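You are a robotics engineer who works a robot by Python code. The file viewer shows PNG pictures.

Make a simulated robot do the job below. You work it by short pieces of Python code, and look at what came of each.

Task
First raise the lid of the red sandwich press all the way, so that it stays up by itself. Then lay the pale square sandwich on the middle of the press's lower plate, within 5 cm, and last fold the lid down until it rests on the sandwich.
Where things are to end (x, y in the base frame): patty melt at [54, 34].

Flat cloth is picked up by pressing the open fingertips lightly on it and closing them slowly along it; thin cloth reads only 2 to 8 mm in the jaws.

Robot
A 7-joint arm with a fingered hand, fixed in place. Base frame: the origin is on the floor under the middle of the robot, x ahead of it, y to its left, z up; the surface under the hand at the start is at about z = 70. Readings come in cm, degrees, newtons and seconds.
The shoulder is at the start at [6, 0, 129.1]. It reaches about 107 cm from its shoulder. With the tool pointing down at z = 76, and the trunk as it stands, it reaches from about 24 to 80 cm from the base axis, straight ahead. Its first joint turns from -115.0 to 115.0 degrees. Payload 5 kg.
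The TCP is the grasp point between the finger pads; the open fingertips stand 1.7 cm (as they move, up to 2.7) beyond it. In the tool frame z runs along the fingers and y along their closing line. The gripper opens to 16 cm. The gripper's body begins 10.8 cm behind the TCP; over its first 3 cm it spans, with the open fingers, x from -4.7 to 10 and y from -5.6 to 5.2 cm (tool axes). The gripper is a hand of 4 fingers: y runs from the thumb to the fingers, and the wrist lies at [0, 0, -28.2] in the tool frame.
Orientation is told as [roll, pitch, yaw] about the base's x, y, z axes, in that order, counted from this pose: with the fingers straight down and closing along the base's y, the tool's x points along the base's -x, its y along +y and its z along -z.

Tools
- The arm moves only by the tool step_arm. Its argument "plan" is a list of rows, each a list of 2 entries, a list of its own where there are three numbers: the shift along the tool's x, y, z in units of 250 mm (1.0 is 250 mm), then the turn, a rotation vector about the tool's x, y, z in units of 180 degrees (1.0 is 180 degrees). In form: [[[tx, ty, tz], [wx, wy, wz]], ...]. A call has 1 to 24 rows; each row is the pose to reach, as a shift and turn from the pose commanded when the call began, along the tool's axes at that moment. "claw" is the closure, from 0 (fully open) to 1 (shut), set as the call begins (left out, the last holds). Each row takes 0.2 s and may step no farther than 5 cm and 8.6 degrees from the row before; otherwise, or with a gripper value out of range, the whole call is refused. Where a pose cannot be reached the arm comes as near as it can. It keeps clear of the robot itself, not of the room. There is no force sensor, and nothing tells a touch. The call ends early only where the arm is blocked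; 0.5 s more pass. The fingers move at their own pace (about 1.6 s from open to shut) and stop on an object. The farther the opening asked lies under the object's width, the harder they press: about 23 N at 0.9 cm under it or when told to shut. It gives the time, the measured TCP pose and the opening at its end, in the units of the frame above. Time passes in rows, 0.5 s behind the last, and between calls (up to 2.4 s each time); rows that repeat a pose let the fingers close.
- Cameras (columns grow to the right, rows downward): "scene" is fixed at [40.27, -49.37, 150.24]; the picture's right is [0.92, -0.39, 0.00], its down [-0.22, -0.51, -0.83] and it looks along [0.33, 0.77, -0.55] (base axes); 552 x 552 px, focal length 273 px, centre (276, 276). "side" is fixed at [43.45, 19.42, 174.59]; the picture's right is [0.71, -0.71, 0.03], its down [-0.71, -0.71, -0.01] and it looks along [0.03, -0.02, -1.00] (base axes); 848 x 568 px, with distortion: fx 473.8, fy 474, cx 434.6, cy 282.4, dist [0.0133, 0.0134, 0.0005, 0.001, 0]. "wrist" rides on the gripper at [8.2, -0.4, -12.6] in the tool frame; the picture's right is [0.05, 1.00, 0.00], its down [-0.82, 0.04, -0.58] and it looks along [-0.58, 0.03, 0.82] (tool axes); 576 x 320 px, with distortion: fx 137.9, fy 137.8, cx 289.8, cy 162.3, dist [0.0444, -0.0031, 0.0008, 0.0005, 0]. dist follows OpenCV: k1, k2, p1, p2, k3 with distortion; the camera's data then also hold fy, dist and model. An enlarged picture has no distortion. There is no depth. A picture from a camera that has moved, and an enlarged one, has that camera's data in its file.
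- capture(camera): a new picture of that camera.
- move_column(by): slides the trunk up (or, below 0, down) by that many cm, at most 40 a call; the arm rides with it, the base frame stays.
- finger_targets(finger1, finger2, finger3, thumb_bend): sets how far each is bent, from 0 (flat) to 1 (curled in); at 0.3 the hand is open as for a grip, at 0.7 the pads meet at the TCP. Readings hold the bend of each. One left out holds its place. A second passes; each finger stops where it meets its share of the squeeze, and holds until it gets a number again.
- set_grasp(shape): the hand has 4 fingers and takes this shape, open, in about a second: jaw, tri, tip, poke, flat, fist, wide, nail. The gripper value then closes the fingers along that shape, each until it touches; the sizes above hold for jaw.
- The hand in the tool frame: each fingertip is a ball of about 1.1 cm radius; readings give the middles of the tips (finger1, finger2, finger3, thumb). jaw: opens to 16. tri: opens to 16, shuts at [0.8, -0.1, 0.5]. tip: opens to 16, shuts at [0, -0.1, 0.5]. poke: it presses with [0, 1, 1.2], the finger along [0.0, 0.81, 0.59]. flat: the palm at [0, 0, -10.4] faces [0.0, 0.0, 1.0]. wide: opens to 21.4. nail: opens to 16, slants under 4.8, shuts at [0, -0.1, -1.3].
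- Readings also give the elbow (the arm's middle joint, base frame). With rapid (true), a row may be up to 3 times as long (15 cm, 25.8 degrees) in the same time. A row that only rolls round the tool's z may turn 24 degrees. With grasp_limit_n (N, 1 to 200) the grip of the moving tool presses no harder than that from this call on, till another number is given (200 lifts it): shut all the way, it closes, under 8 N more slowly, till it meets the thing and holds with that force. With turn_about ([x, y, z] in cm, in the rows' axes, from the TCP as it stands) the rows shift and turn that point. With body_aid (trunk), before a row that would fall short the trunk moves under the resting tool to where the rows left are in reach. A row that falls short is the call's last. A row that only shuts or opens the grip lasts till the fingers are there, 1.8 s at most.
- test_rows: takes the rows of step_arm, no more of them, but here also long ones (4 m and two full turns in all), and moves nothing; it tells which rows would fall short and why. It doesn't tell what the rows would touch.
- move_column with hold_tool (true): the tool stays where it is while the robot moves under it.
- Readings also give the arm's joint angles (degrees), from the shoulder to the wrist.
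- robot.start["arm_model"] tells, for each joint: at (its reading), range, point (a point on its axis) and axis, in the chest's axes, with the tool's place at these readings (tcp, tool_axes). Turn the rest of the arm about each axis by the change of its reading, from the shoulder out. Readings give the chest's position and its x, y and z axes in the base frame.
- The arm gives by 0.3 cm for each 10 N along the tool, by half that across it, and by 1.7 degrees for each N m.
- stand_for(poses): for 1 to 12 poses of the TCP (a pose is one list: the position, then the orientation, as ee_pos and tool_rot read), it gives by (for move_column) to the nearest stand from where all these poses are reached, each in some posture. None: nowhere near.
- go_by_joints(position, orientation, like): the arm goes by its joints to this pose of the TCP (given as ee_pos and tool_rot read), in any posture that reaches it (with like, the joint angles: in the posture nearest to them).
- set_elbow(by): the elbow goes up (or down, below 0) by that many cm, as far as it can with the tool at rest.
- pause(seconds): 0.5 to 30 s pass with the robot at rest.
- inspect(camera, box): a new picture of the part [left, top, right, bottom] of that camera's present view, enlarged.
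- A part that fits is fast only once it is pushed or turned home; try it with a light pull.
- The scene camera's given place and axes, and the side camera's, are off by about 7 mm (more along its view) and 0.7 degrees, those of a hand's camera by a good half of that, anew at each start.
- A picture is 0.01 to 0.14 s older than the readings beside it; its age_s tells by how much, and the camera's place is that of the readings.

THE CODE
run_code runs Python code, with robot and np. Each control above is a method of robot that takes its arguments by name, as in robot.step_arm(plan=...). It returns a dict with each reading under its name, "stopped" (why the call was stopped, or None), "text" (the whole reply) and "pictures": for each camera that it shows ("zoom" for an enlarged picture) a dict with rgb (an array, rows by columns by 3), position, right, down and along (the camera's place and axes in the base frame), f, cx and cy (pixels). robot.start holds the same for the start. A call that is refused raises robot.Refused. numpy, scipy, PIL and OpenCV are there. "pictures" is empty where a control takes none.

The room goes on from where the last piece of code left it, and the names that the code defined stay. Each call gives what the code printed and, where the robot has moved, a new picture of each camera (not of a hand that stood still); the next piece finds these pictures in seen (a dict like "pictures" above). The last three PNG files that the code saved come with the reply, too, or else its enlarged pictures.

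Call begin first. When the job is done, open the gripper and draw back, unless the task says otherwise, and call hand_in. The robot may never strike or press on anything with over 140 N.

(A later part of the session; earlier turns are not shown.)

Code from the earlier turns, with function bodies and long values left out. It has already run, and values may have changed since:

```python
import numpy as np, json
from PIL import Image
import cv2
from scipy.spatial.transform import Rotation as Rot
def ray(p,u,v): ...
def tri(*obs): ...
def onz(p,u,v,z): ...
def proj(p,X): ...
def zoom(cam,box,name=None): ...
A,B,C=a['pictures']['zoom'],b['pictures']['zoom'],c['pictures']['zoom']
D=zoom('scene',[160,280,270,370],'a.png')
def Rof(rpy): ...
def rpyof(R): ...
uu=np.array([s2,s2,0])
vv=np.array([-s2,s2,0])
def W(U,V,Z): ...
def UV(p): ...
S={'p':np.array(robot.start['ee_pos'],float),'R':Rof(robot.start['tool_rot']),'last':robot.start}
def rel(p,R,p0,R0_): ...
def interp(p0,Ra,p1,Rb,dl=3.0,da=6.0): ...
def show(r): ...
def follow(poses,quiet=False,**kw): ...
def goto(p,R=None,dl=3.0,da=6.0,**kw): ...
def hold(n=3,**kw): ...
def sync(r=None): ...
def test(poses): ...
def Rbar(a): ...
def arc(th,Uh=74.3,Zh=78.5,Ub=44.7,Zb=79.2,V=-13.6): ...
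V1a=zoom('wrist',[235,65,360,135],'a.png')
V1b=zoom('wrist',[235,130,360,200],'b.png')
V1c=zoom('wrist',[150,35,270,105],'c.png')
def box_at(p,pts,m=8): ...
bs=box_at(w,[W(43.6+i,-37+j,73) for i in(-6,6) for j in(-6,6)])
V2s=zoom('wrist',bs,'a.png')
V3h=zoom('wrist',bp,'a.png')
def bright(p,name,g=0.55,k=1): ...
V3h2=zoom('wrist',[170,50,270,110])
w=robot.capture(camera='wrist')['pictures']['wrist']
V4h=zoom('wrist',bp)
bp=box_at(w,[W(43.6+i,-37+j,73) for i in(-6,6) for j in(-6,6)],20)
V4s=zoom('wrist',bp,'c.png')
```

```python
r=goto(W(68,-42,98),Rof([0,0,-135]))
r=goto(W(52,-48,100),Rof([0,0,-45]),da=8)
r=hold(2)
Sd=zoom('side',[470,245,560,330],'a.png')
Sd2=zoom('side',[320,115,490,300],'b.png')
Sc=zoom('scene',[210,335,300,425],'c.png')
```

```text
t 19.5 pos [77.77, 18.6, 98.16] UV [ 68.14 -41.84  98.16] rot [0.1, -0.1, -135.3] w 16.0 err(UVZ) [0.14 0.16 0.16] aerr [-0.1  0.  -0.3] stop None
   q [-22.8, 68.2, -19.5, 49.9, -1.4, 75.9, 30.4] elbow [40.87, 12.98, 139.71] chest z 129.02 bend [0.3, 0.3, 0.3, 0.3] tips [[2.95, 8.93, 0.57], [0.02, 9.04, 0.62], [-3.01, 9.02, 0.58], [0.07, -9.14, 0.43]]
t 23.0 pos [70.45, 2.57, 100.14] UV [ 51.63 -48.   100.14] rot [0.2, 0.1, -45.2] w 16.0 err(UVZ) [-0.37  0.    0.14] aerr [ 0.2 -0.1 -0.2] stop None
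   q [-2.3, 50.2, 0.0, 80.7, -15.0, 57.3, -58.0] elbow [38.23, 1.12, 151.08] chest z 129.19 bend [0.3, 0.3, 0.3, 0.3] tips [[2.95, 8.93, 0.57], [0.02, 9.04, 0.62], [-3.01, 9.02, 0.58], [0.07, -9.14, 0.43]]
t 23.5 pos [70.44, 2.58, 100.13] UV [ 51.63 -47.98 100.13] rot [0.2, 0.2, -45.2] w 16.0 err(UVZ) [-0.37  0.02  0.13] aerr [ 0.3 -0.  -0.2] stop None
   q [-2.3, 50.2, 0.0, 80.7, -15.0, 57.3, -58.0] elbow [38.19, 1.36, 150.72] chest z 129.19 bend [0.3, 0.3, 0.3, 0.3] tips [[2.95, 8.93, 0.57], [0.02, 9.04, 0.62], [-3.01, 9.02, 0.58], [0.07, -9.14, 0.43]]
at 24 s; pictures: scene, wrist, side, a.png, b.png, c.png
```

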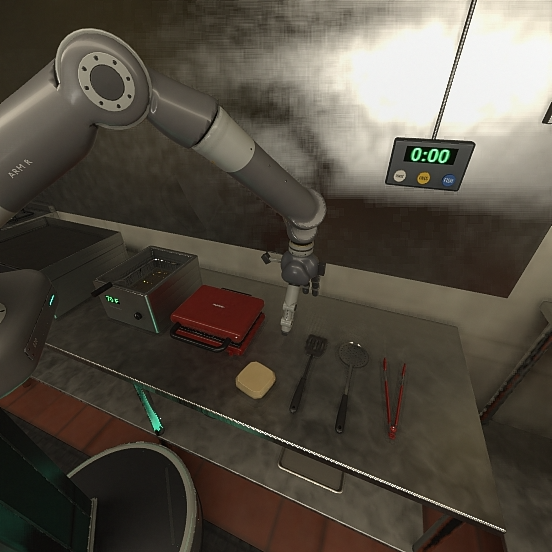

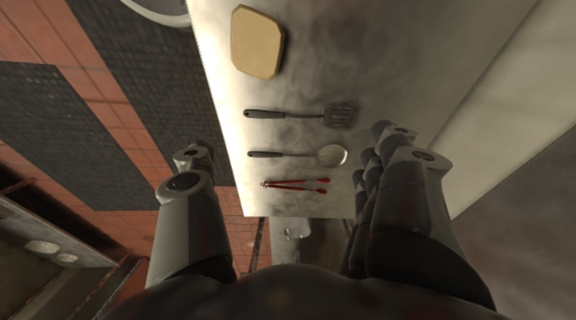

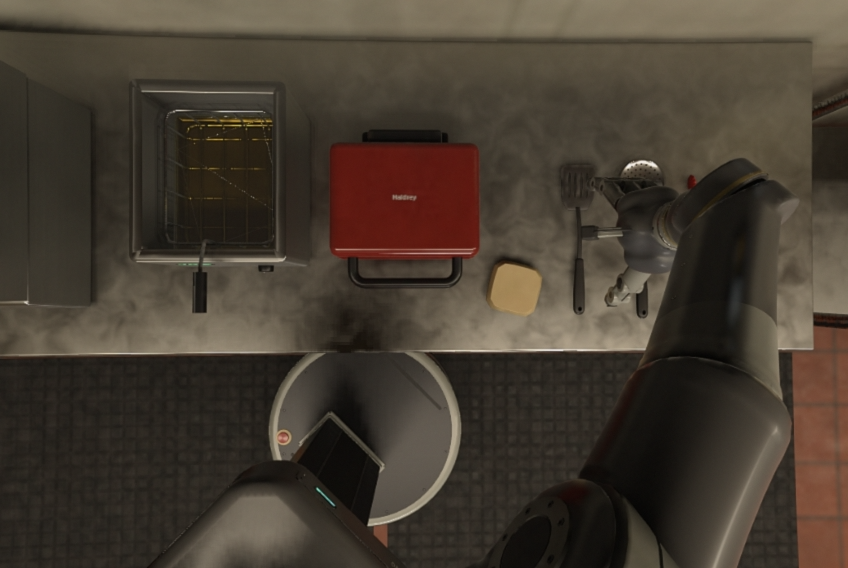

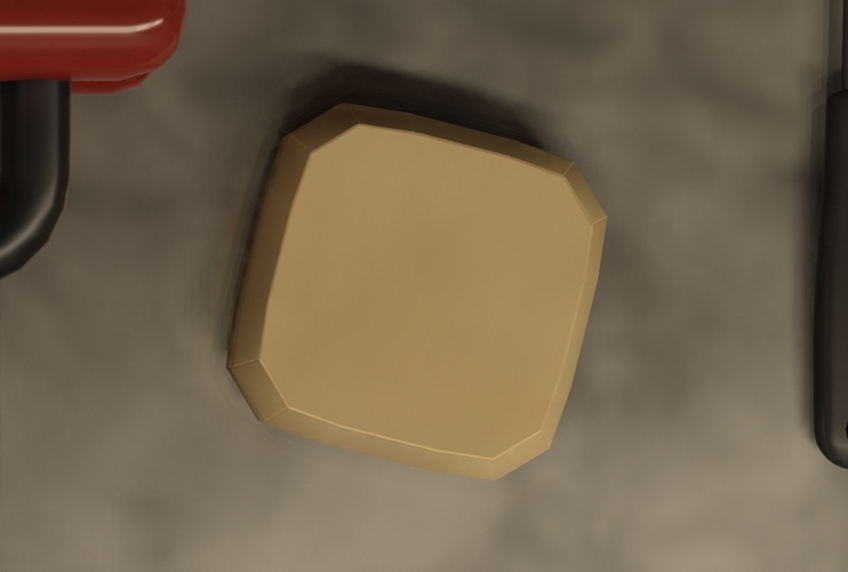

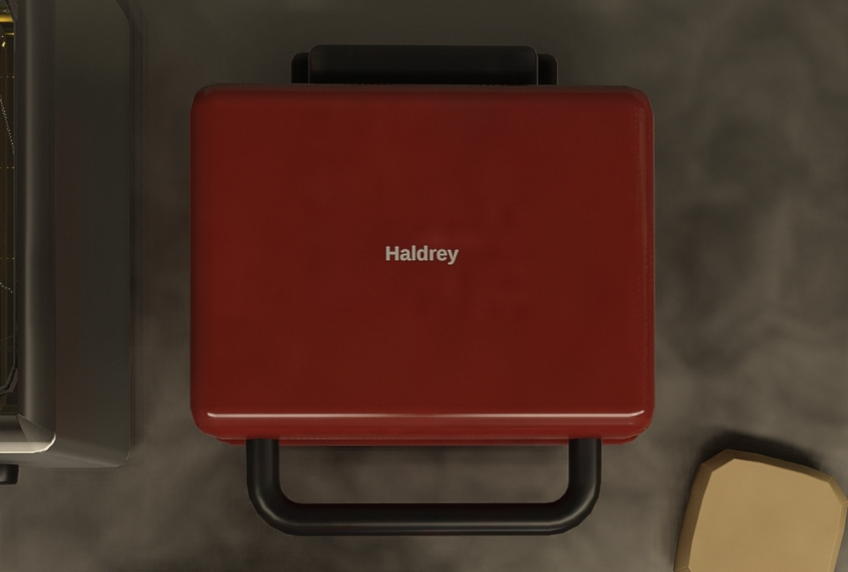

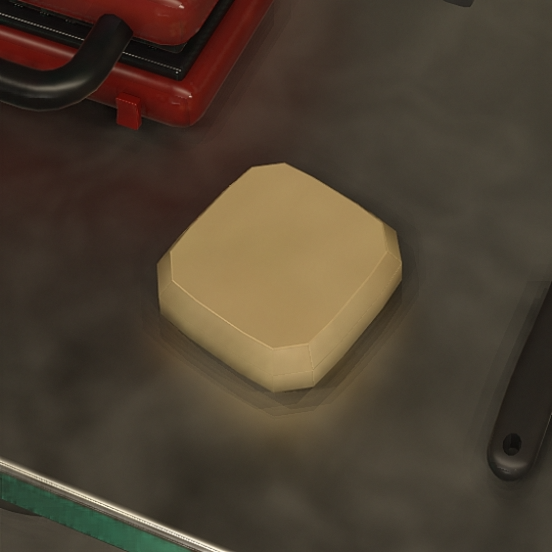

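```python
from scipy.optimize import least_squares
names=['BLl','BLb','BRb','BRr','FRr','FRf','FLf','FLl']
obs=[]
def add(p,cam,view,d):
    for k,(u_,v_) in d.items(): obs.append((p,cam,view,k,u_,v_))
add(V1c,'wrist',1,dict(zip(names,[(350,268),(329,284),(212,250),(184,219),(168,78),(192,57),(330,103),(355,140)])))
add(V2s,'wrist',2,dict(zip(names,[(281,270),(253,271),(180,207),(178,177),(259,86),(294,83),(366,166),(363,196)])))
add(V4s,'wrist',4,dict(zip(names,[(229,125),(257,110),(394,127),(414,146),(383,214),(355,223),(234,209),(219,194)])))
add(Sd,'side',-1,dict(zip(names,[(309,153),(359,124),(564,176),(593,224),(542,430),(494,459),(288,407),(259,359)])))
add(Sc,'scene',-1,dict(zip(names,[(252,168),(285,163),(383,222),(386,251),(309,343),(273,348),(173,282),(171,251)])))
add(Sd2,'side',-1,{'logo':(422,254.5),'Hl':(386.5,253.5),'yr':(457,253.5)})
add(D,'scene',-1,{'logo':(295,180),'Hl':(269,174),'yr':(322,185)})
add(V1b,'wrist',1,{'logo':(271,113.5),'Hl':(305.5,116),'yr':(236,112)})
add(C,'wrist',0,{'logo':(339,171)})
add(Sc,'scene',-1,{'hole':(512,443)})
add(V4s,'wrist',4,{'hole':(567,177)})
add(A,'side',-1,{'hole':(801,517)})
add(C,'wrist',0,{'hole':(59,224)})
keys=sorted({o[3] for o in obs})
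X0=np.array([tri(*[(o[0],o[4],o[5]) for o in obs if o[3]==k])[0] for k in keys])
def adj(p,d,dv=None):
    q=dict(p);M=np.column_stack([p['right'],p['down'],p['along']]);M=Rot.from_matrix(M).as_matrix()
    if dv is not None: d=d+dv
    M2=M@Rot.from_rotvec(np.radians(d[3:])).as_matrix()
    q['position']=np.array(p['position'])+M@d[:3];q['right'],q['down'],q['along']=M2.T
    return q
ci={'wrist':0,'side':1,'scene':2}
def res(x):
    cam=x[:18].reshape(3,6);vw=x[18:48].reshape(5,6);X=x[48:].reshape(-1,3);out=[]
    for p,c_,v_,k,a_,b_ in obs:
        q=adj(p,cam[ci[c_]],vw[v_] if v_>=0 else None)
        out+=list((proj(q,X[keys.index(k)])-[a_,b_])/1.2)
    out+=list(cam[0]/[.25,.25,.3,.3,.3,.3])+list(cam[1]/[.5,.5,.8,.5,.5,.5])+list(cam[2]/[.5,.5,.8,.5,.5,.5])
    out+=list((vw/[.05,.05,.05,.1,.1,.1]).ravel())
    zs=[X[keys.index(k)][2] for k in names];out+=list((zs-np.mean(zs))/0.03)
    return np.array(out)
sol=least_squares(res,np.r_[np.zeros(48),X0.ravel()],loss='soft_l1')
CAM=sol.x[:18].reshape(3,6);print(CAM.round(2));print(np.abs(res(sol.x)[:2*len(obs)]).max(),np.std(res(sol.x)[:2*len(obs)]))
XX=dict(zip(keys,sol.x[48:].reshape(-1,3)))
for k in keys: print(k,XX[k].round(2),UV(XX[k]))
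cen=np.mean([XX[k] for k in names],0);print('sandwich',cen,UV(cen))
def fx(p,c_): return adj(p,CAM[ci[c_]])
def T(*o): 
    X,e=tri(*[(fx(p,c_),u_,v_) for p,c_,u_,v_ in o]);return UV(X),e
print('bar mid',T((Sd2,'side',424,519),(V1a,'wrist',292,105),(D,'scene',168,366)))
print('root R',T((Sd2,'side',585,438),(V1a,'wrist',95,205)),'root L',T((Sd2,'side',263,438),(V1a,'wrist',466,221)))
print('upper block R back corner',T((Sd2,'side',533,49),(V3h2,'wrist',205,112),(V4h,'wrist',175,92),(V1b,'wrist',171,236)))
print('upper block L back corner',T((Sd2,'side',313,48),(V3h,'wrist',188,99),(V1b,'wrist',349,242)))
print('lower block R back corner',T((Sd2,'side',553,57),(V3h2,'wrist',325,93),(V4h,'wrist',298,71)))
print('lower block R front bottom',T((V3h2,'wrist',343,190),(V4h,'wrist',330,125)))
print('sandwich widest',T((Sd,'side',227,367),(Sc,'scene',157,265),(V2s,'wrist',371,194)),T((Sd,'side',607,217),(Sc,'scene',402,263),(V4s,'wrist',425,123)))
```

```text
[[ 0.02  0.04  0.05 -0.34 -0.23  0.13]
 [ 0.06  0.09 -0.06  0.03 -0.08 -0.08]
 [ 0.4  -0.07  0.21  0.11  0.71 -0.14]]
3.6747899886664945 0.7073130225440231
BLb [60.12 10.07 73.71] [ 49.63 -35.39  73.71]
BLl [58.32 10.5  73.72] [ 48.66 -33.82  73.72]
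BRb [63.62  4.27 73.71] [ 48.01 -41.97  73.71]
BRr [63.17  2.49 73.71] [ 46.43 -42.91  73.71]
FLf [52.12  5.26 73.7 ] [ 40.57 -33.13  73.7 ]
FLl [52.56  7.02 73.7 ] [ 42.13 -32.2   73.7 ]
FRf [55.61 -0.53 73.73] [ 38.95 -39.69  73.73]
FRr [57.38 -0.98 73.73] [ 39.88 -41.26  73.73]
Hl [52.18 35.45 82.39] [ 61.97 -11.83  82.39]
hole [65.03 -8.75 71.7 ] [ 39.8  -52.17  71.7 ]
logo [53.73 33.83 82.44] [ 61.92 -14.07  82.44]
yr [55.37 32.31 82.46] [ 62.   -16.31  82.46]
sandwich [57.86142465  4.76266284 73.71487096] [ 44.28 -37.55  73.71]
bar mid (array([ 45.22, -13.94,  78.81]), [0.21, 0.06, 0.2])
root R (array([ 50.62, -24.54,  79.57]), [0.05, 0.05]) root L (array([50.46, -3.76, 79.89]), [0.05, 0.05])
upper block R back corner (array([ 76.33, -21.31,  78.38]), [0.11, 0.09, 0.49, 0.45])
upper block L back corner (array([76.04, -6.77, 79.1 ]), [0.08, 0.1, 0.18])
lower block R back corner (array([ 76.9 , -23.09,  73.02]), [0.69, 0.21, 0.49])
lower block R front bottom (array([ 73.36, -22.9 ,  72.16]), [0.04, 0.04])
sandwich widest (array([ 41.85, -31.36,  72.53]), [0.01, 0.06, 0.05]) (array([ 46.7 , -43.62,  72.66]), [0.02, 0.02, 0.01])
at 24 s; pictures: none, as the robot has not moved
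```

```python
print('led',tri((fx(seen['side'],'side'),325,496),(fx(seen['scene'],'scene'),52,300)) if 'seen' in globals() else None)
H=dict(Uh=75.0,Zh=77.0,Ub=45.2,Zb=78.8,V=-14.1)
def gp(th,a,deep=0.8): 
    R=Rbar(a);return (arc(th,**H)+deep*R[:,2],R)
for a0,a1 in [(60,15),(70,15),(80,15)]:
    print(a0,a1)
    test([(W(50,-30,98),Rbar(10)),(W(45,-16,90),Rbar(35)),gp(0,a0,-6)]+[gp(t,a0+(a1-a0)*t/110) for t in range(0,111,10)])
    print(robot.stand_for(poses=[list(p)+list(rpyof(R)) for p,R in [gp(0,a0,-6)]+[gp(t,a0+(a1-a0)*t/110) for t in range(0,111,22)]])['text'])
```

```text
led (array([ 16.7 ,   9.25, 114.8 ]), [0.14, 0.14])
60 15
every row is in reach
fingertips at the last pose, as now bent (base frame): [[75.7, 60.0, 105.4], [77.8, 57.9, 105.4], [79.9, 55.8, 105.4], [65.4, 45.4, 100.8]]
by: None
70 15
every row is in reach
fingertips at the last pose, as now bent (base frame): [[75.7, 60.0, 105.4], [77.8, 57.9, 105.4], [79.9, 55.8, 105.4], [65.4, 45.4, 100.8]]
by: None
80 15
every row is in reach
fingertips at the last pose, as now bent (base frame): [[75.7, 60.0, 105.4], [77.8, 57.9, 105.4], [79.9, 55.8, 105.4], [65.4, 45.4, 100.8]]
by: None
at 24 s; pictures: scene, wrist, side
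```

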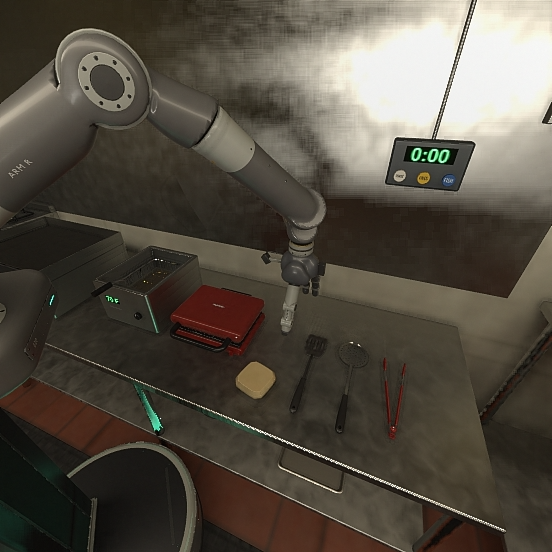

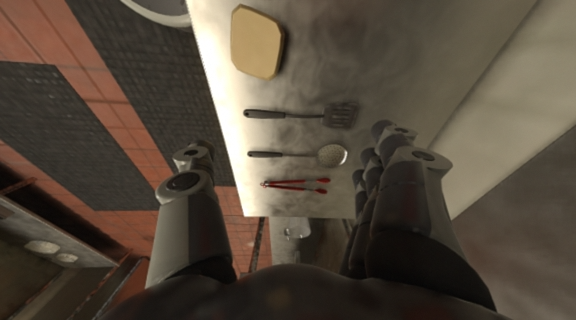

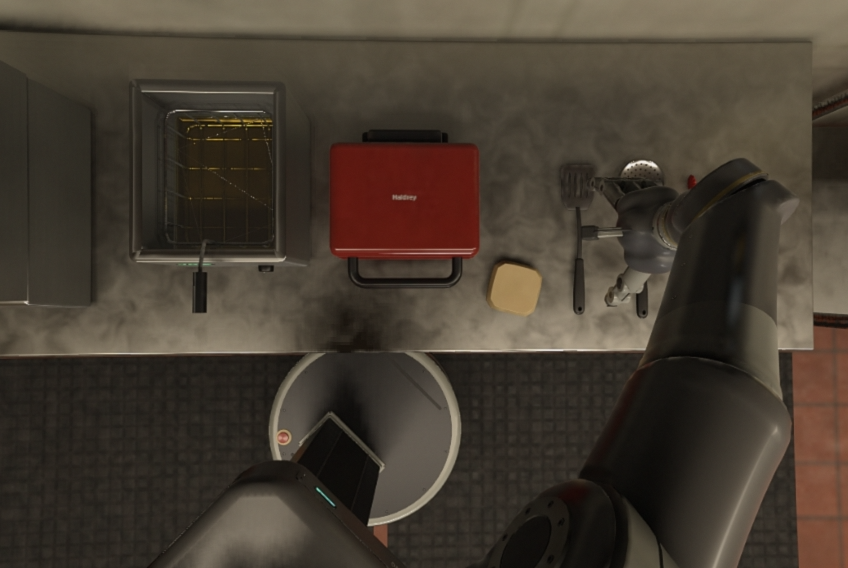

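```python
r=goto(W(50,-30,98),Rbar(10),claw=0.62)
r=goto(W(44,-16,91),Rbar(35))
p,R=gp(0,65,-7)
r=goto(p,R,dl=2,da=4)
r=hold(2)
Z1=zoom('scene',[130,280,270,400]);bright(Z1,'a.png',0.7)
Z2=zoom('wrist',[170,60,410,240]);bright(Z2,'b.png',0.8)
```

```text
t 25.5 pos [56.57, 14.1, 98.01] UV [ 49.97 -30.03  98.01] rot [9.9, 0.0, -45.2] w 6.56 err(UVZ) [-0.03 -0.03  0.01] aerr [-0.1  0.1 -0.2] stop None
   q [-7.2, 35.9, 6.6, 115.3, -1.9, 23.9, -42.4] elbow [31.36, 3.59, 158.33] chest z 129.19 bend [0.55, 0.55, 0.55, 0.52] tips [[2.9, 4.07, 0.59], [-0.08, 4.08, 0.58], [-2.94, 4.02, 0.6], [-0.01, -4.8, 0.4]]
t 27.3 pos [42.56, 19.89, 91.2] UV [ 44.16 -16.03  91.2 ] rot [34.9, -0.2, -45.1] w 6.07 err(UVZ) [ 0.16 -0.03  0.2 ] aerr [-0.2 -0.1 -0.1] stop None
   q [13.6, 51.3, 29.0, 146.1, 10.0, -46.5, -30.6] elbow [37.66, -5.97, 150.41] chest z 128.98 bend [0.55, 0.55, 0.55, 0.55] tips [[2.9, 4.07, 0.59], [-0.08, 4.08, 0.58], [-2.94, 4.02, 0.6], [0.04, -4.24, 0.41]]
t 29.7 pos [37.54, 17.34, 81.7] UV [ 38.81 -14.28  81.7 ] rot [65.1, 0.3, -45.1] w 6.07 err(UVZ) [-0.05 -0.18 -0.06] aerr [ 0.3  0.1 -0.1] stop None
   q [32.5, 94.6, 11.0, 133.6, -28.4, -90.1, -24.7] elbow [38.91, -20.01, 121.95] chest z 128.99 bend [0.55, 0.55, 0.55, 0.55] tips [[2.9, 4.07, 0.59], [-0.08, 4.08, 0.58], [-2.94, 4.02, 0.6], [0.04, -4.24, 0.41]]
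t 30.2 pos [37.54, 17.35, 81.7] UV [ 38.81 -14.28  81.7 ] rot [65.1, 0.3, -45.1] w 6.07 err(UVZ) [-0.04 -0.18 -0.06] aerr [ 0.3  0.1 -0.1] stop None
   q [32.5, 94.6, 11.0, 133.6, -28.4, -90.1, -24.7] elbow [38.91, -20.01, 121.95] chest z 128.99 bend [0.55, 0.55, 0.55, 0.55] tips [[2.9, 4.07, 0.59], [-0.08, 4.08, 0.58], [-2.94, 4.02, 0.6], [0.04, -4.24, 0.41]]
at 30 s; pictures: scene, wrist, side, a.png, b.png
```

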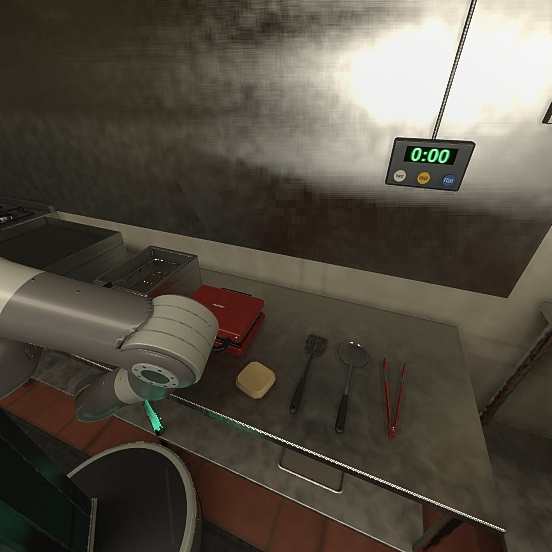

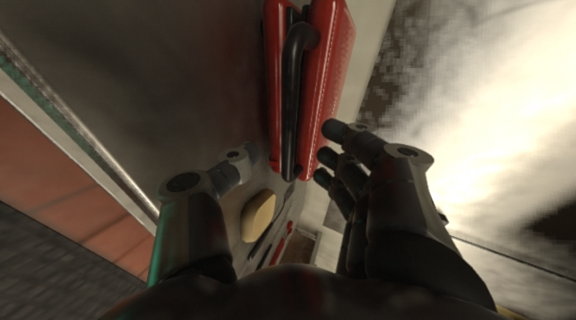

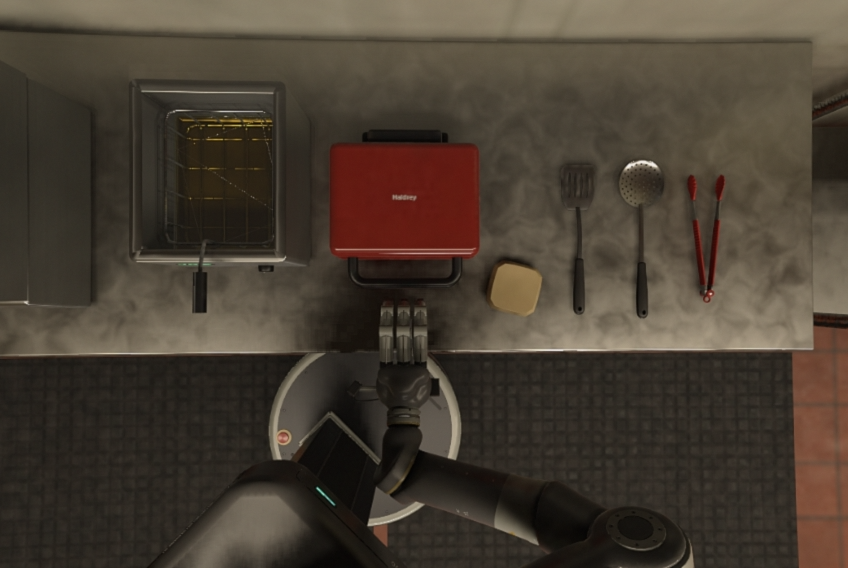

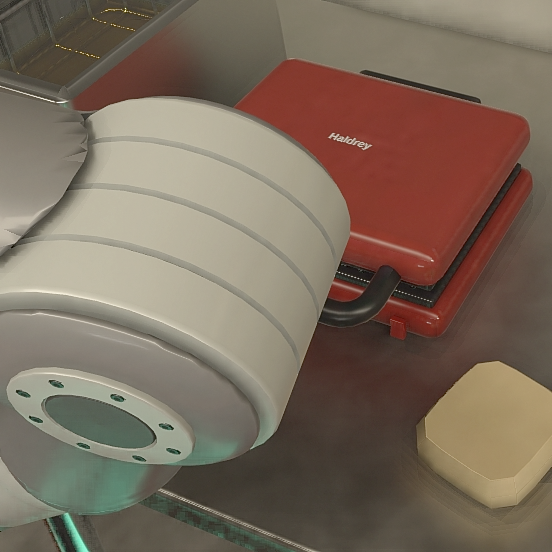

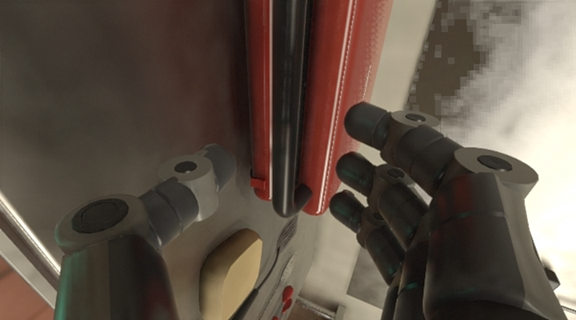

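```python
def onU(p,u_,v_,U):
    o,d=ray(p,u_,v_);return UV(o+d*(U-o@uu)/(d@uu))
def onV(p,u_,v_,V):
    o,d=ray(p,u_,v_);return UV(o+d*(V-o@vv)/(d@vv))
q=fx(Z2,'wrist')
for uv_ in [(273,20),(309,20),(272,100),(303,100),(272,170),(296,170)]: print(uv_,onU(q,*uv_,45.2))
p,R=gp(0,65,-2.5)
r=goto(p,R,dl=1.5,claw=0.68)
p,R=gp(0,65,0.5)
r=goto(p,R,dl=1)
r=hold(2)
Z2=zoom('wrist',[190,80,390,240]);bright(Z2,'b.png',0.8)
Z3=zoom('side',[340,235,470,345]);bright(Z3,'a.png',0.8)
```

```text
(273, 20) [45.2  -7.1  77.28]
(309, 20) [45.2  -6.94 79.88]
(272, 100) [ 45.2  -12.52  77.26]
(303, 100) [ 45.2  -12.05  79.91]
(272, 170) [ 45.2  -19.22  77.33]
(296, 170) [ 45.2  -18.44  79.79]
t 31.3 pos [40.23, 20.46, 79.85] UV [ 42.91 -13.98  79.85] rot [65.1, 0.3, -45.1] w 4.68 err(UVZ) [-0.02  0.12 -0.01] aerr [ 0.3  0.1 -0.1] stop None
   q [29.3, 96.6, 15.7, 128.9, -25.0, -86.8, -25.3] elbow [39.65, -17.76, 121.09] chest z 128.99 bend [0.58, 0.58, 0.58, 0.59] tips [[3.01, 3.55, 0.54], [0.04, 3.47, 0.55], [-2.99, 3.55, 0.62], [-0.08, -3.48, 0.44]]
t 32.4 pos [42.29, 22.25, 78.68] UV [ 45.64 -14.17  78.68] rot [65.1, 0.3, -45.1] w 5.09 err(UVZ) [-0.02 -0.07  0.09] aerr [ 0.3  0.1 -0.1] stop None
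   q [27.1, 97.6, 18.4, 125.2, -23.4, -84.3, -25.2] elbow [40.38, -16.14, 120.18] chest z 128.99 bend [0.57, 0.57, 0.57, 0.57] tips [[3.03, 3.56, 0.7], [-0.02, 3.59, 0.69], [-2.97, 3.67, 0.78], [0.06, -3.82, 0.37]]
t 32.9 pos [42.29, 22.29, 78.63] UV [ 45.66 -14.14  78.63] rot [65.1, 0.3, -45.1] w 5.09 err(UVZ) [ 0.01 -0.04  0.04] aerr [ 0.3  0.1 -0.1] stop None
   q [27.1, 97.6, 18.4, 125.2, -23.4, -84.3, -25.2] elbow [40.38, -16.14, 120.18] chest z 128.99 bend [0.57, 0.57, 0.57, 0.57] tips [[3.03, 3.56, 0.7], [-0.02, 3.59, 0.69], [-2.97, 3.67, 0.78], [0.06, -3.82, 0.37]]
at 33 s; pictures: scene, wrist, side, b.png, a.png
```

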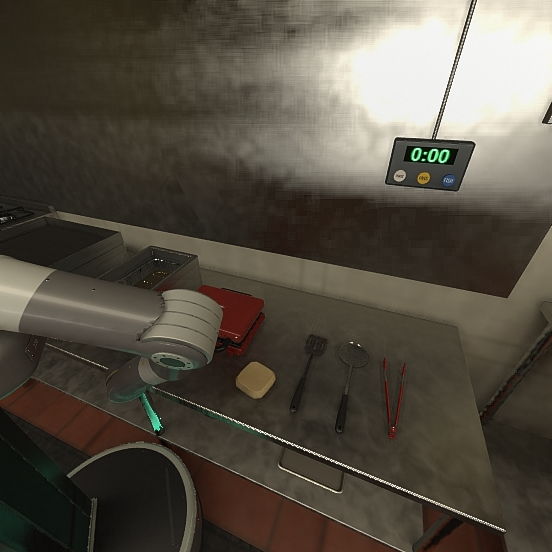

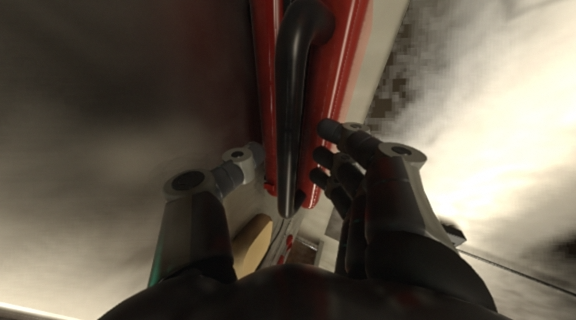

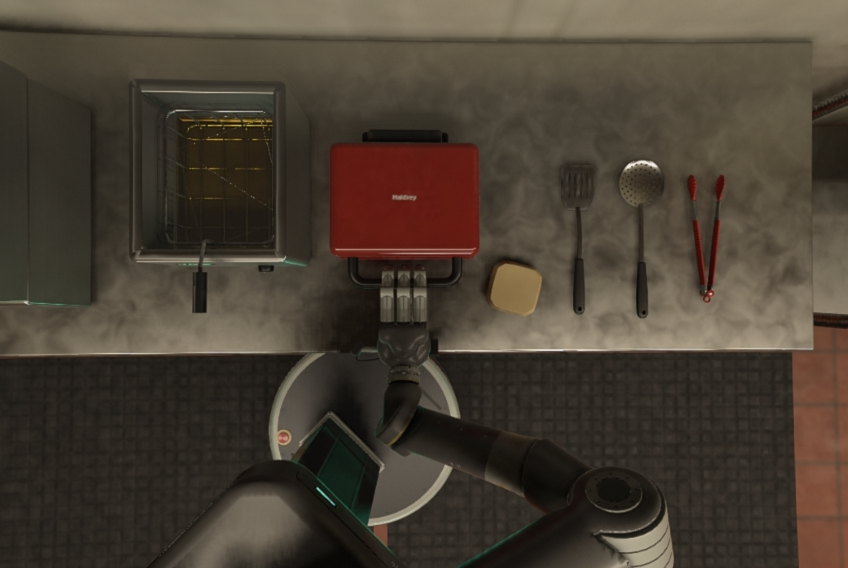

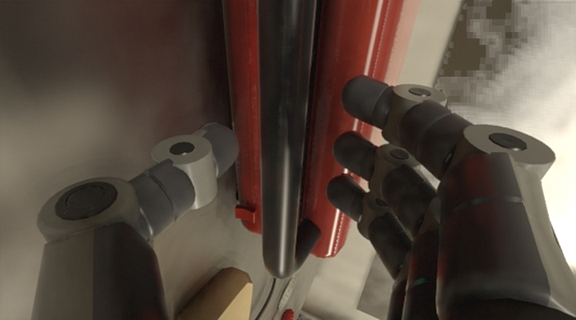

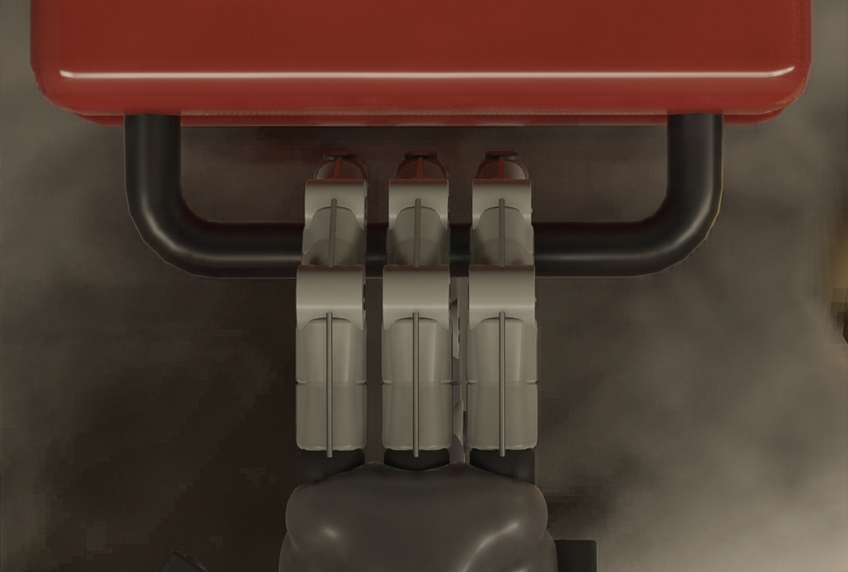

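```python
H['Zb']=78.65
p,R=gp(0,65,0.5)
r=goto(p,R)
r=hold(6,claw=1.0,grasp_limit_n=18)
Z2=zoom('wrist',[190,80,390,240]);bright(Z2,'b.png',0.8)
```

```text
t 33.4 pos [42.27, 22.41, 78.28] UV [ 45.74 -14.04  78.28] rot [65.1, 0.2, -45.1] w 5.09 err(UVZ) [ 0.08  0.06 -0.16] aerr [ 0.2  0.1 -0.1] stop None
   q [27.1, 97.9, 18.3, 124.8, -23.5, -84.3, -25.1] elbow [40.46, -15.9, 119.78] chest z 128.99 bend [0.57, 0.57, 0.57, 0.57] tips [[3.03, 3.56, 0.7], [-0.02, 3.59, 0.69], [-2.97, 3.67, 0.78], [0.06, -3.82, 0.37]]
t 36.4 pos [42.38, 22.43, 78.33] UV [ 45.83 -14.11  78.33] rot [65.1, 0.2, -45.1] w 1.48 err(UVZ) [ 0.17 -0.01 -0.11] aerr [ 0.2  0.1 -0.1] stop None
   q [27.0, 97.9, 18.4, 124.7, -23.4, -84.2, -25.2] elbow [39.87, -16.04, 119.8] chest z 128.99 bend [0.68, 0.68, 0.68, 0.66] tips [[3.03, 1.41, 0.61], [-0.04, 1.43, 0.64], [-3.02, 1.5, 0.63], [0.03, -1.85, 0.27]]
at 36 s; pictures: scene, wrist, side, b.png
```

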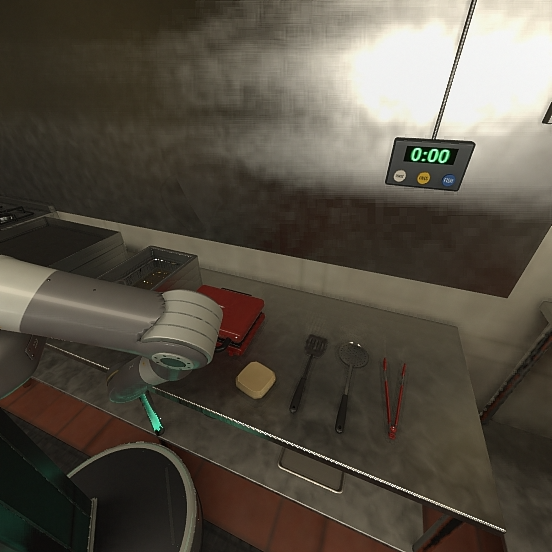

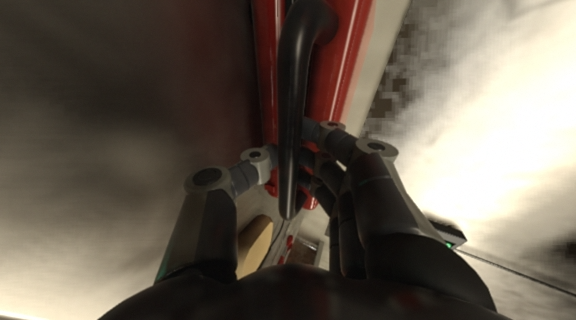

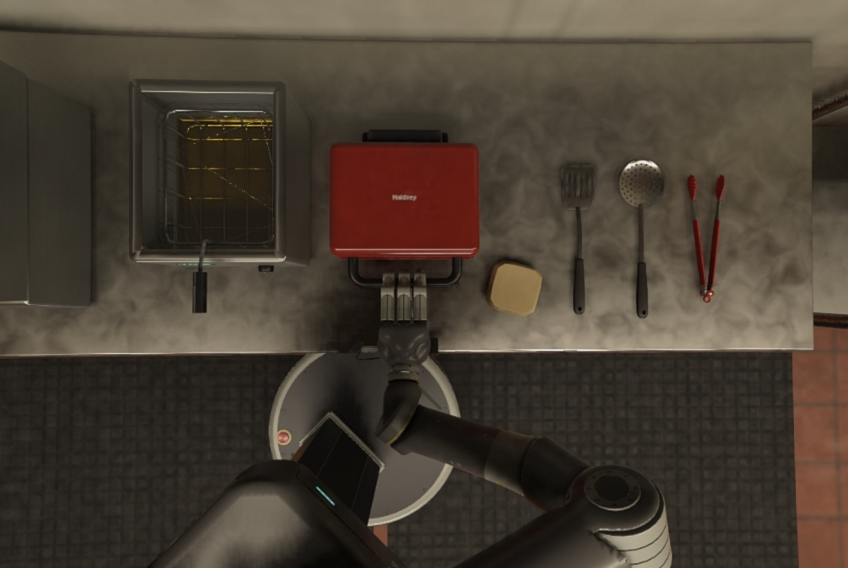

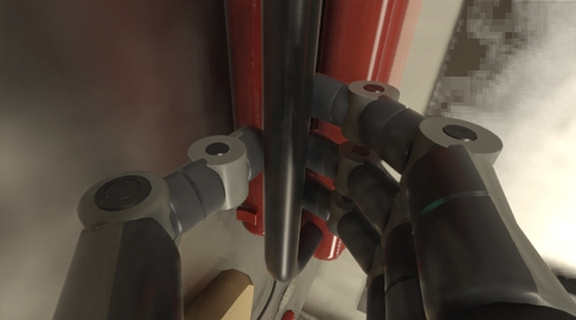

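```python
def aof(t): return 65-50*t/110
def swing(t0,t1,step=2.0,deep=0.5,af=None,**kw):
    af=af or aof
    n=int(np.ceil(abs(t1-t0)/step));return follow([gp(t,af(t),deep) for t in np.linspace(t0,t1,n+1)[1:]],**kw)
r=swing(0,24)
r=hold(1)
L1w=zoom('wrist',[190,80,390,240]);bright(L1w,'b.png',0.8)
L1s=zoom('side',[320,115,490,300]);bright(L1s,'a.png',0.8)
L1c=zoom('scene',[160,240,290,370]);bright(L1c,'c.png',0.8)
```

```text
t 39.2 pos [44.64, 24.75, 90.01] UV [ 49.07 -14.06  90.01] rot [54.1, 0.1, -45.2] w 1.42 err(UVZ) [ 0.21  0.04 -0.32] aerr [ 0.1  0.1 -0.2] stop None
   q [23.1, 73.4, 32.3, 142.0, 0.4, -71.5, -31.7] elbow [41.86, -12.96, 136.77] chest z 128.99 bend [0.69, 0.68, 0.68, 0.66] tips [[3.04, 1.39, 0.57], [0.04, 1.34, 0.5], [-3.01, 1.4, 0.61], [0.07, -1.75, 0.37]]
t 39.4 pos [44.65, 24.75, 90.02] UV [ 49.07 -14.07  90.02] rot [54.0, 0.1, -45.2] w 1.42 err(UVZ) [ 0.22  0.03 -0.31] aerr [ 0.   0.1 -0.2] stop None
   q [23.1, 73.4, 32.3, 142.0, 0.4, -71.5, -31.7] elbow [41.86, -12.96, 136.77] chest z 128.99 bend [0.69, 0.69, 0.68, 0.66] tips [[3.04, 1.39, 0.57], [0.04, 1.34, 0.5], [-3.01, 1.4, 0.61], [0.07, -1.75, 0.37]]
at 39 s; pictures: scene, wrist, side, b.png, a.png, c.png
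```

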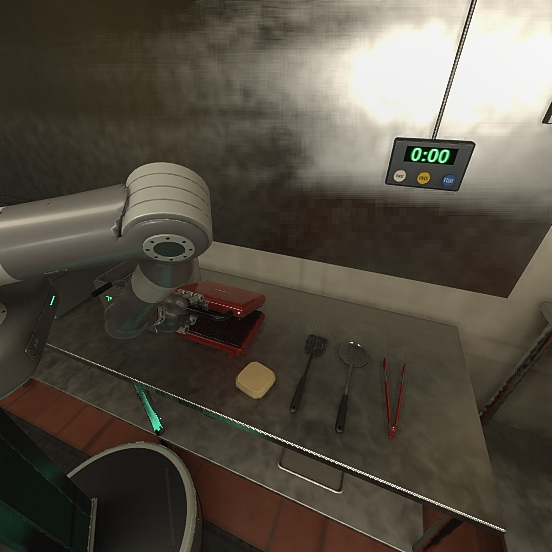

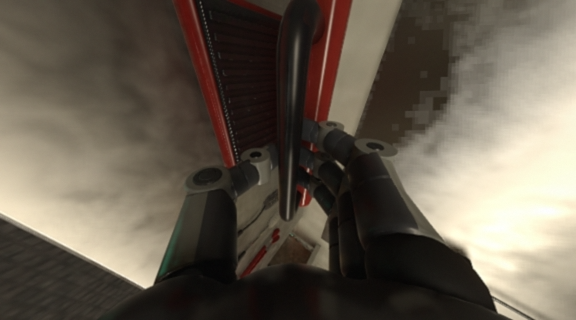

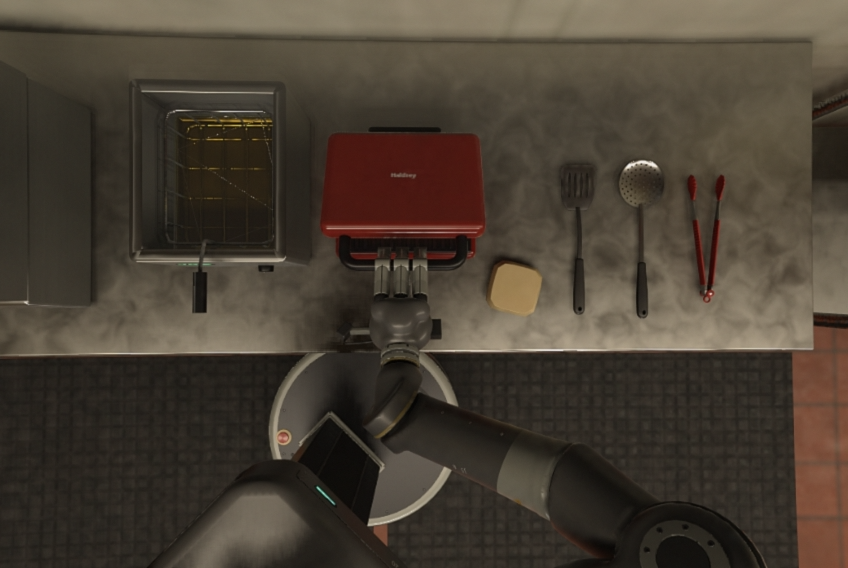

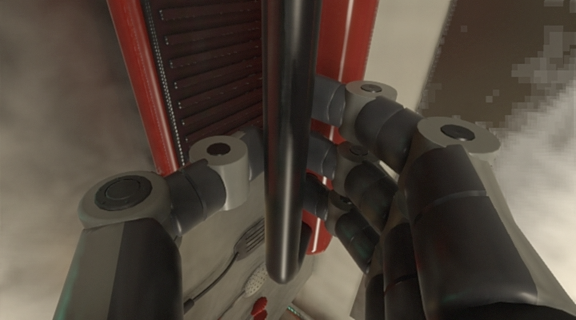

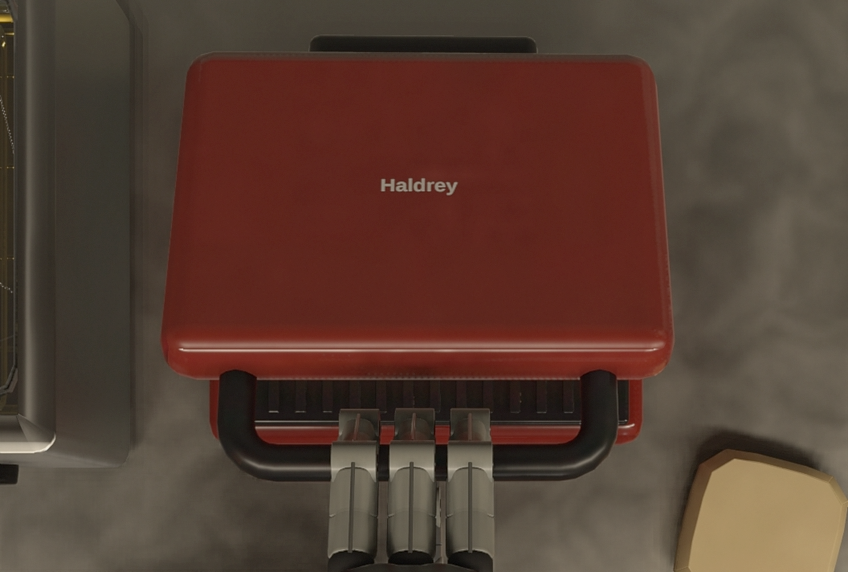

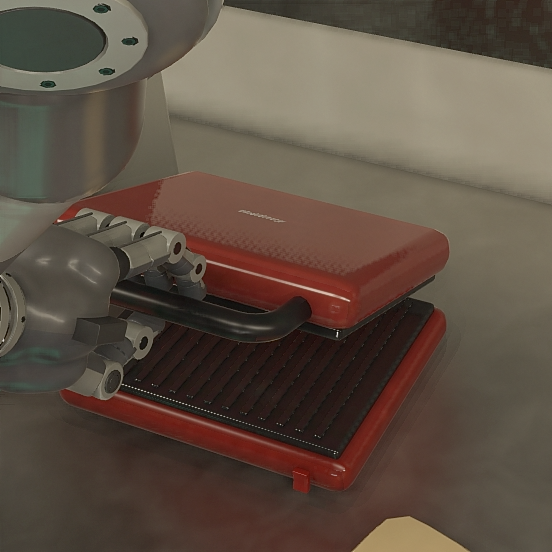

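```python
lg1=T((L1s,'side',419,186),(L1c,'scene',261,216));print(lg1)
lg0=T((Sd2,'side',422,254.5),(D,'scene',295,180));print(lg0)
def barpos(r,deep=0.7): return UV(np.array(r['ee_pos'])-deep*Rof(r['tool_rot'])[:,2])
b1=barpos(r);print(b1)
def pivot(P0,P1):
    z0=np.array([complex(p[0],p[2]) for p in P0]);z1=np.array([complex(p[0],p[2]) for p in P1])
    k=np.sum((z1-z1.mean())*np.conj(z0-z0.mean()));k/=abs(k)
    c_=(z1.mean()-k*z0.mean())/(1-k);return c_,-np.degrees(np.angle(k))
print(pivot([lg0[0],[45.2,0,78.62]],[lg1[0],b1]))
r=swing(24,48)
r=hold(1)
L2w=zoom('wrist',[190,80,390,240]);bright(L2w,'b.png',0.8)
L2s=zoom('side',[320,95,490,280]);bright(L2s,'a.png',0.8)
L2c=zoom('scene',[160,230,290,360]);bright(L2c,'c.png',0.8)
```

```text
(array([ 65.02, -14.02,  87.51]), [0.03, 0.03])
(array([ 61.92, -14.06,  82.45]), [0.0, 0.0])
[ 48.51 -14.07  90.43]
(np.complex128(75.95556849428884+76.85187350039173j), np.float64(22.931737710773906))
t 42.2 pos [50.25, 30.19, 99.7] UV [ 56.88 -14.18  99.7 ] rot [43.0, -0.1, -45.1] w 1.23 err(UVZ) [ 0.25 -0.08 -0.19] aerr [-0.2  0.1 -0.1] stop None
   q [12.5, 45.6, 42.7, 137.3, 21.1, -38.9, -36.2] elbow [35.34, -4.01, 153.93] chest z 128.94 bend [0.69, 0.69, 0.69, 0.66] tips [[3.06, 1.22, 0.53], [-0.02, 1.29, 0.44], [-2.99, 1.32, 0.56], [0.02, -1.71, 0.18]]
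t 42.5 pos [50.25, 30.19, 99.69] UV [ 56.88 -14.18  99.69] rot [43.2, -0.1, -45.2] w 1.23 err(UVZ) [ 0.25 -0.08 -0.2 ] aerr [-0.1 -0.1 -0.2] stop None
   q [12.5, 45.6, 42.8, 137.3, 21.1, -38.9, -36.1] elbow [35.34, -4.01, 153.93] chest z 128.94 bend [0.69, 0.69, 0.69, 0.66] tips [[3.06, 1.22, 0.53], [-0.02, 1.29, 0.44], [-2.99, 1.32, 0.56], [0.02, -1.71, 0.18]]
at 43 s; pictures: scene, wrist, side, b.png, a.png, c.png
```

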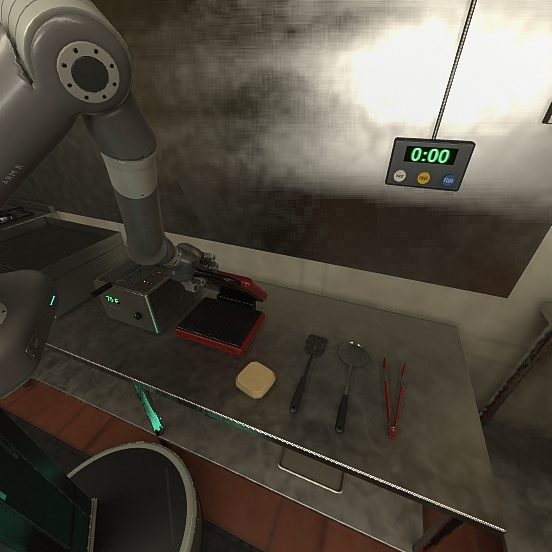

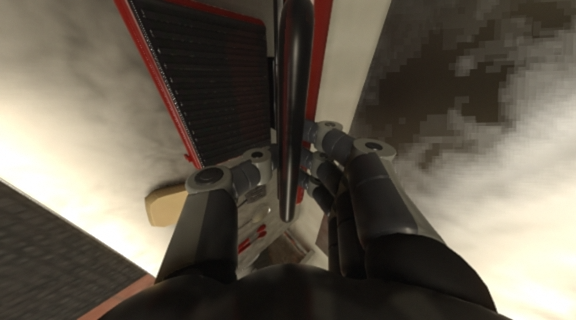

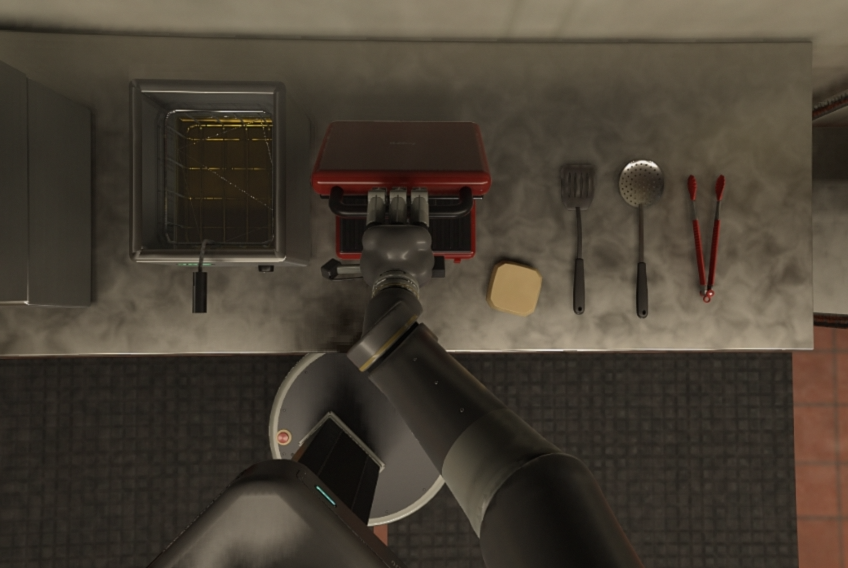

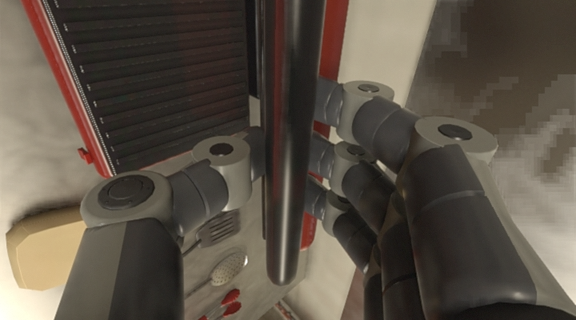

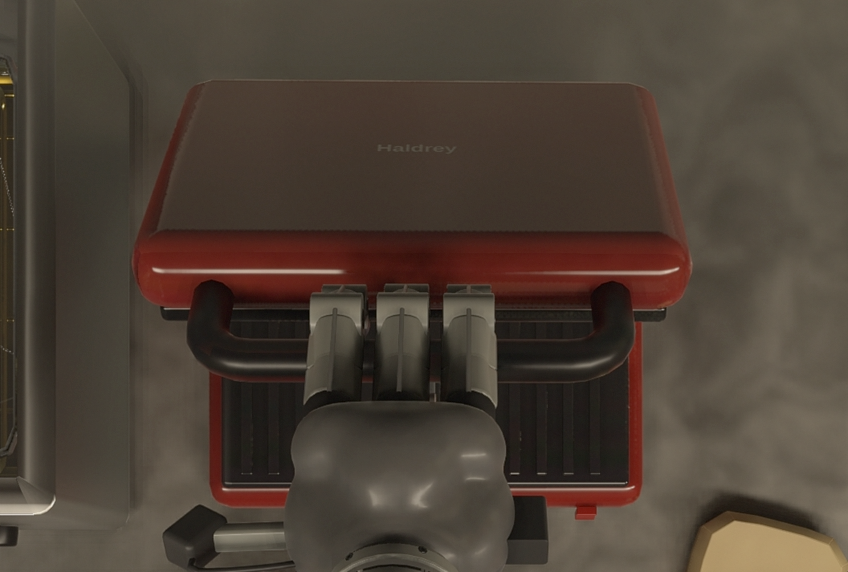

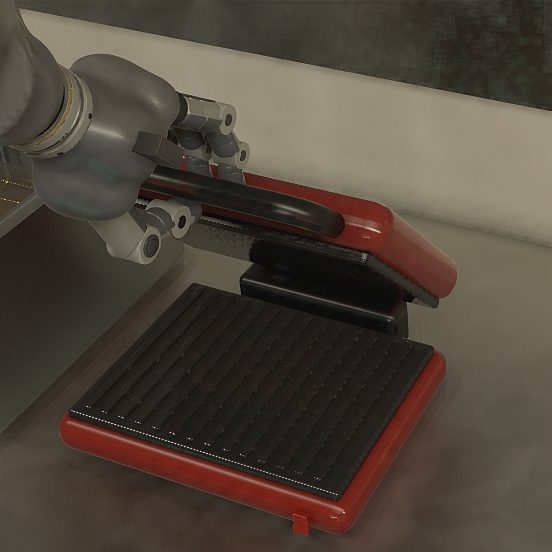

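```python
b2=barpos(r,0.85);print(b2)
def rotp(P,c_,th):
    t=np.radians(th);du,dz=P[0]-c_[0],P[1]-c_[1]
    return np.array([c_[0]+du*np.cos(t)+dz*np.sin(t),c_[1]-du*np.sin(t)+dz*np.cos(t)])
def f(x):
    c_=x[:2];o=[]
    for th,b_,im,px in [(x[2],b1,L1s,(419,186)),(x[3],b2,L2s,(417,149))]:
        o+=list((rotp([45.2,78.62],c_,th)-b_[[0,2]])/0.15)
        l=rotp([61.92,82.45],c_,th);o+=list((proj(fx(im,'side'),W(l[0],-14.06,l[1]))-px)/1.5)
    l=rotp([61.92,82.45],c_,x[2]);o+=list((proj(fx(L1c,'scene'),W(l[0],-14.06,l[1]))-(261,216))/1.5)
    return o
s=least_squares(f,[75,77,24,48]);print(s.x,np.round(s.fun,1))
r=swing(48,72)
r=hold(1)
L3w=zoom('wrist',[190,80,390,240]);bright(L3w,'b.png',0.8)
L3s=zoom('side',[320,75,490,260]);bright(L3s,'a.png',0.8)
L3c=zoom('scene',[170,220,300,350]);bright(L3c,'c.png',0.7)
```

```text
[ 56.3  -14.18 100.31]
[74.60462186 77.28961465 24.19533762 48.81393348] [-1.2  0.8  0.3 -0.4 -0.4 -0.1  0.6 -0.4  1.1  1.3]
t 45.5 pos [57.85, 37.98, 105.02] UV [ 67.76 -14.05 105.02] rot [32.2, 0.1, -45.1] w 0.8 err(UVZ) [ 0.13  0.05 -0.41] aerr [ 0.   0.1 -0.1] stop None
   q [-25.3, 33.0, 9.8, 113.6, 37.2, 3.1, -51.2] elbow [27.67, 11.12, 159.36] chest z 129.0 bend [0.7, 0.7, 0.7, 0.67] tips [[3.01, 1.0, 0.6], [0.1, 1.16, 0.57], [-2.99, 1.17, 0.58], [0.01, -1.6, 0.29]]
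t 45.7 pos [57.86, 37.99, 105.02] UV [ 67.78 -14.05 105.02] rot [32.3, 0.1, -45.1] w 0.8 err(UVZ) [ 0.15  0.05 -0.41] aerr [ 0.1  0.1 -0.1] stop None
   q [-25.3, 33.0, 9.8, 113.7, 37.2, 3.1, -51.2] elbow [27.67, 11.12, 159.36] chest z 129.0 bend [0.7, 0.7, 0.7, 0.67] tips [[3.01, 1.0, 0.6], [0.1, 1.16, 0.57], [-2.99, 1.17, 0.58], [0.01, -1.6, 0.29]]
at 46 s; pictures: scene, wrist, side, b.png, a.png, c.png
```

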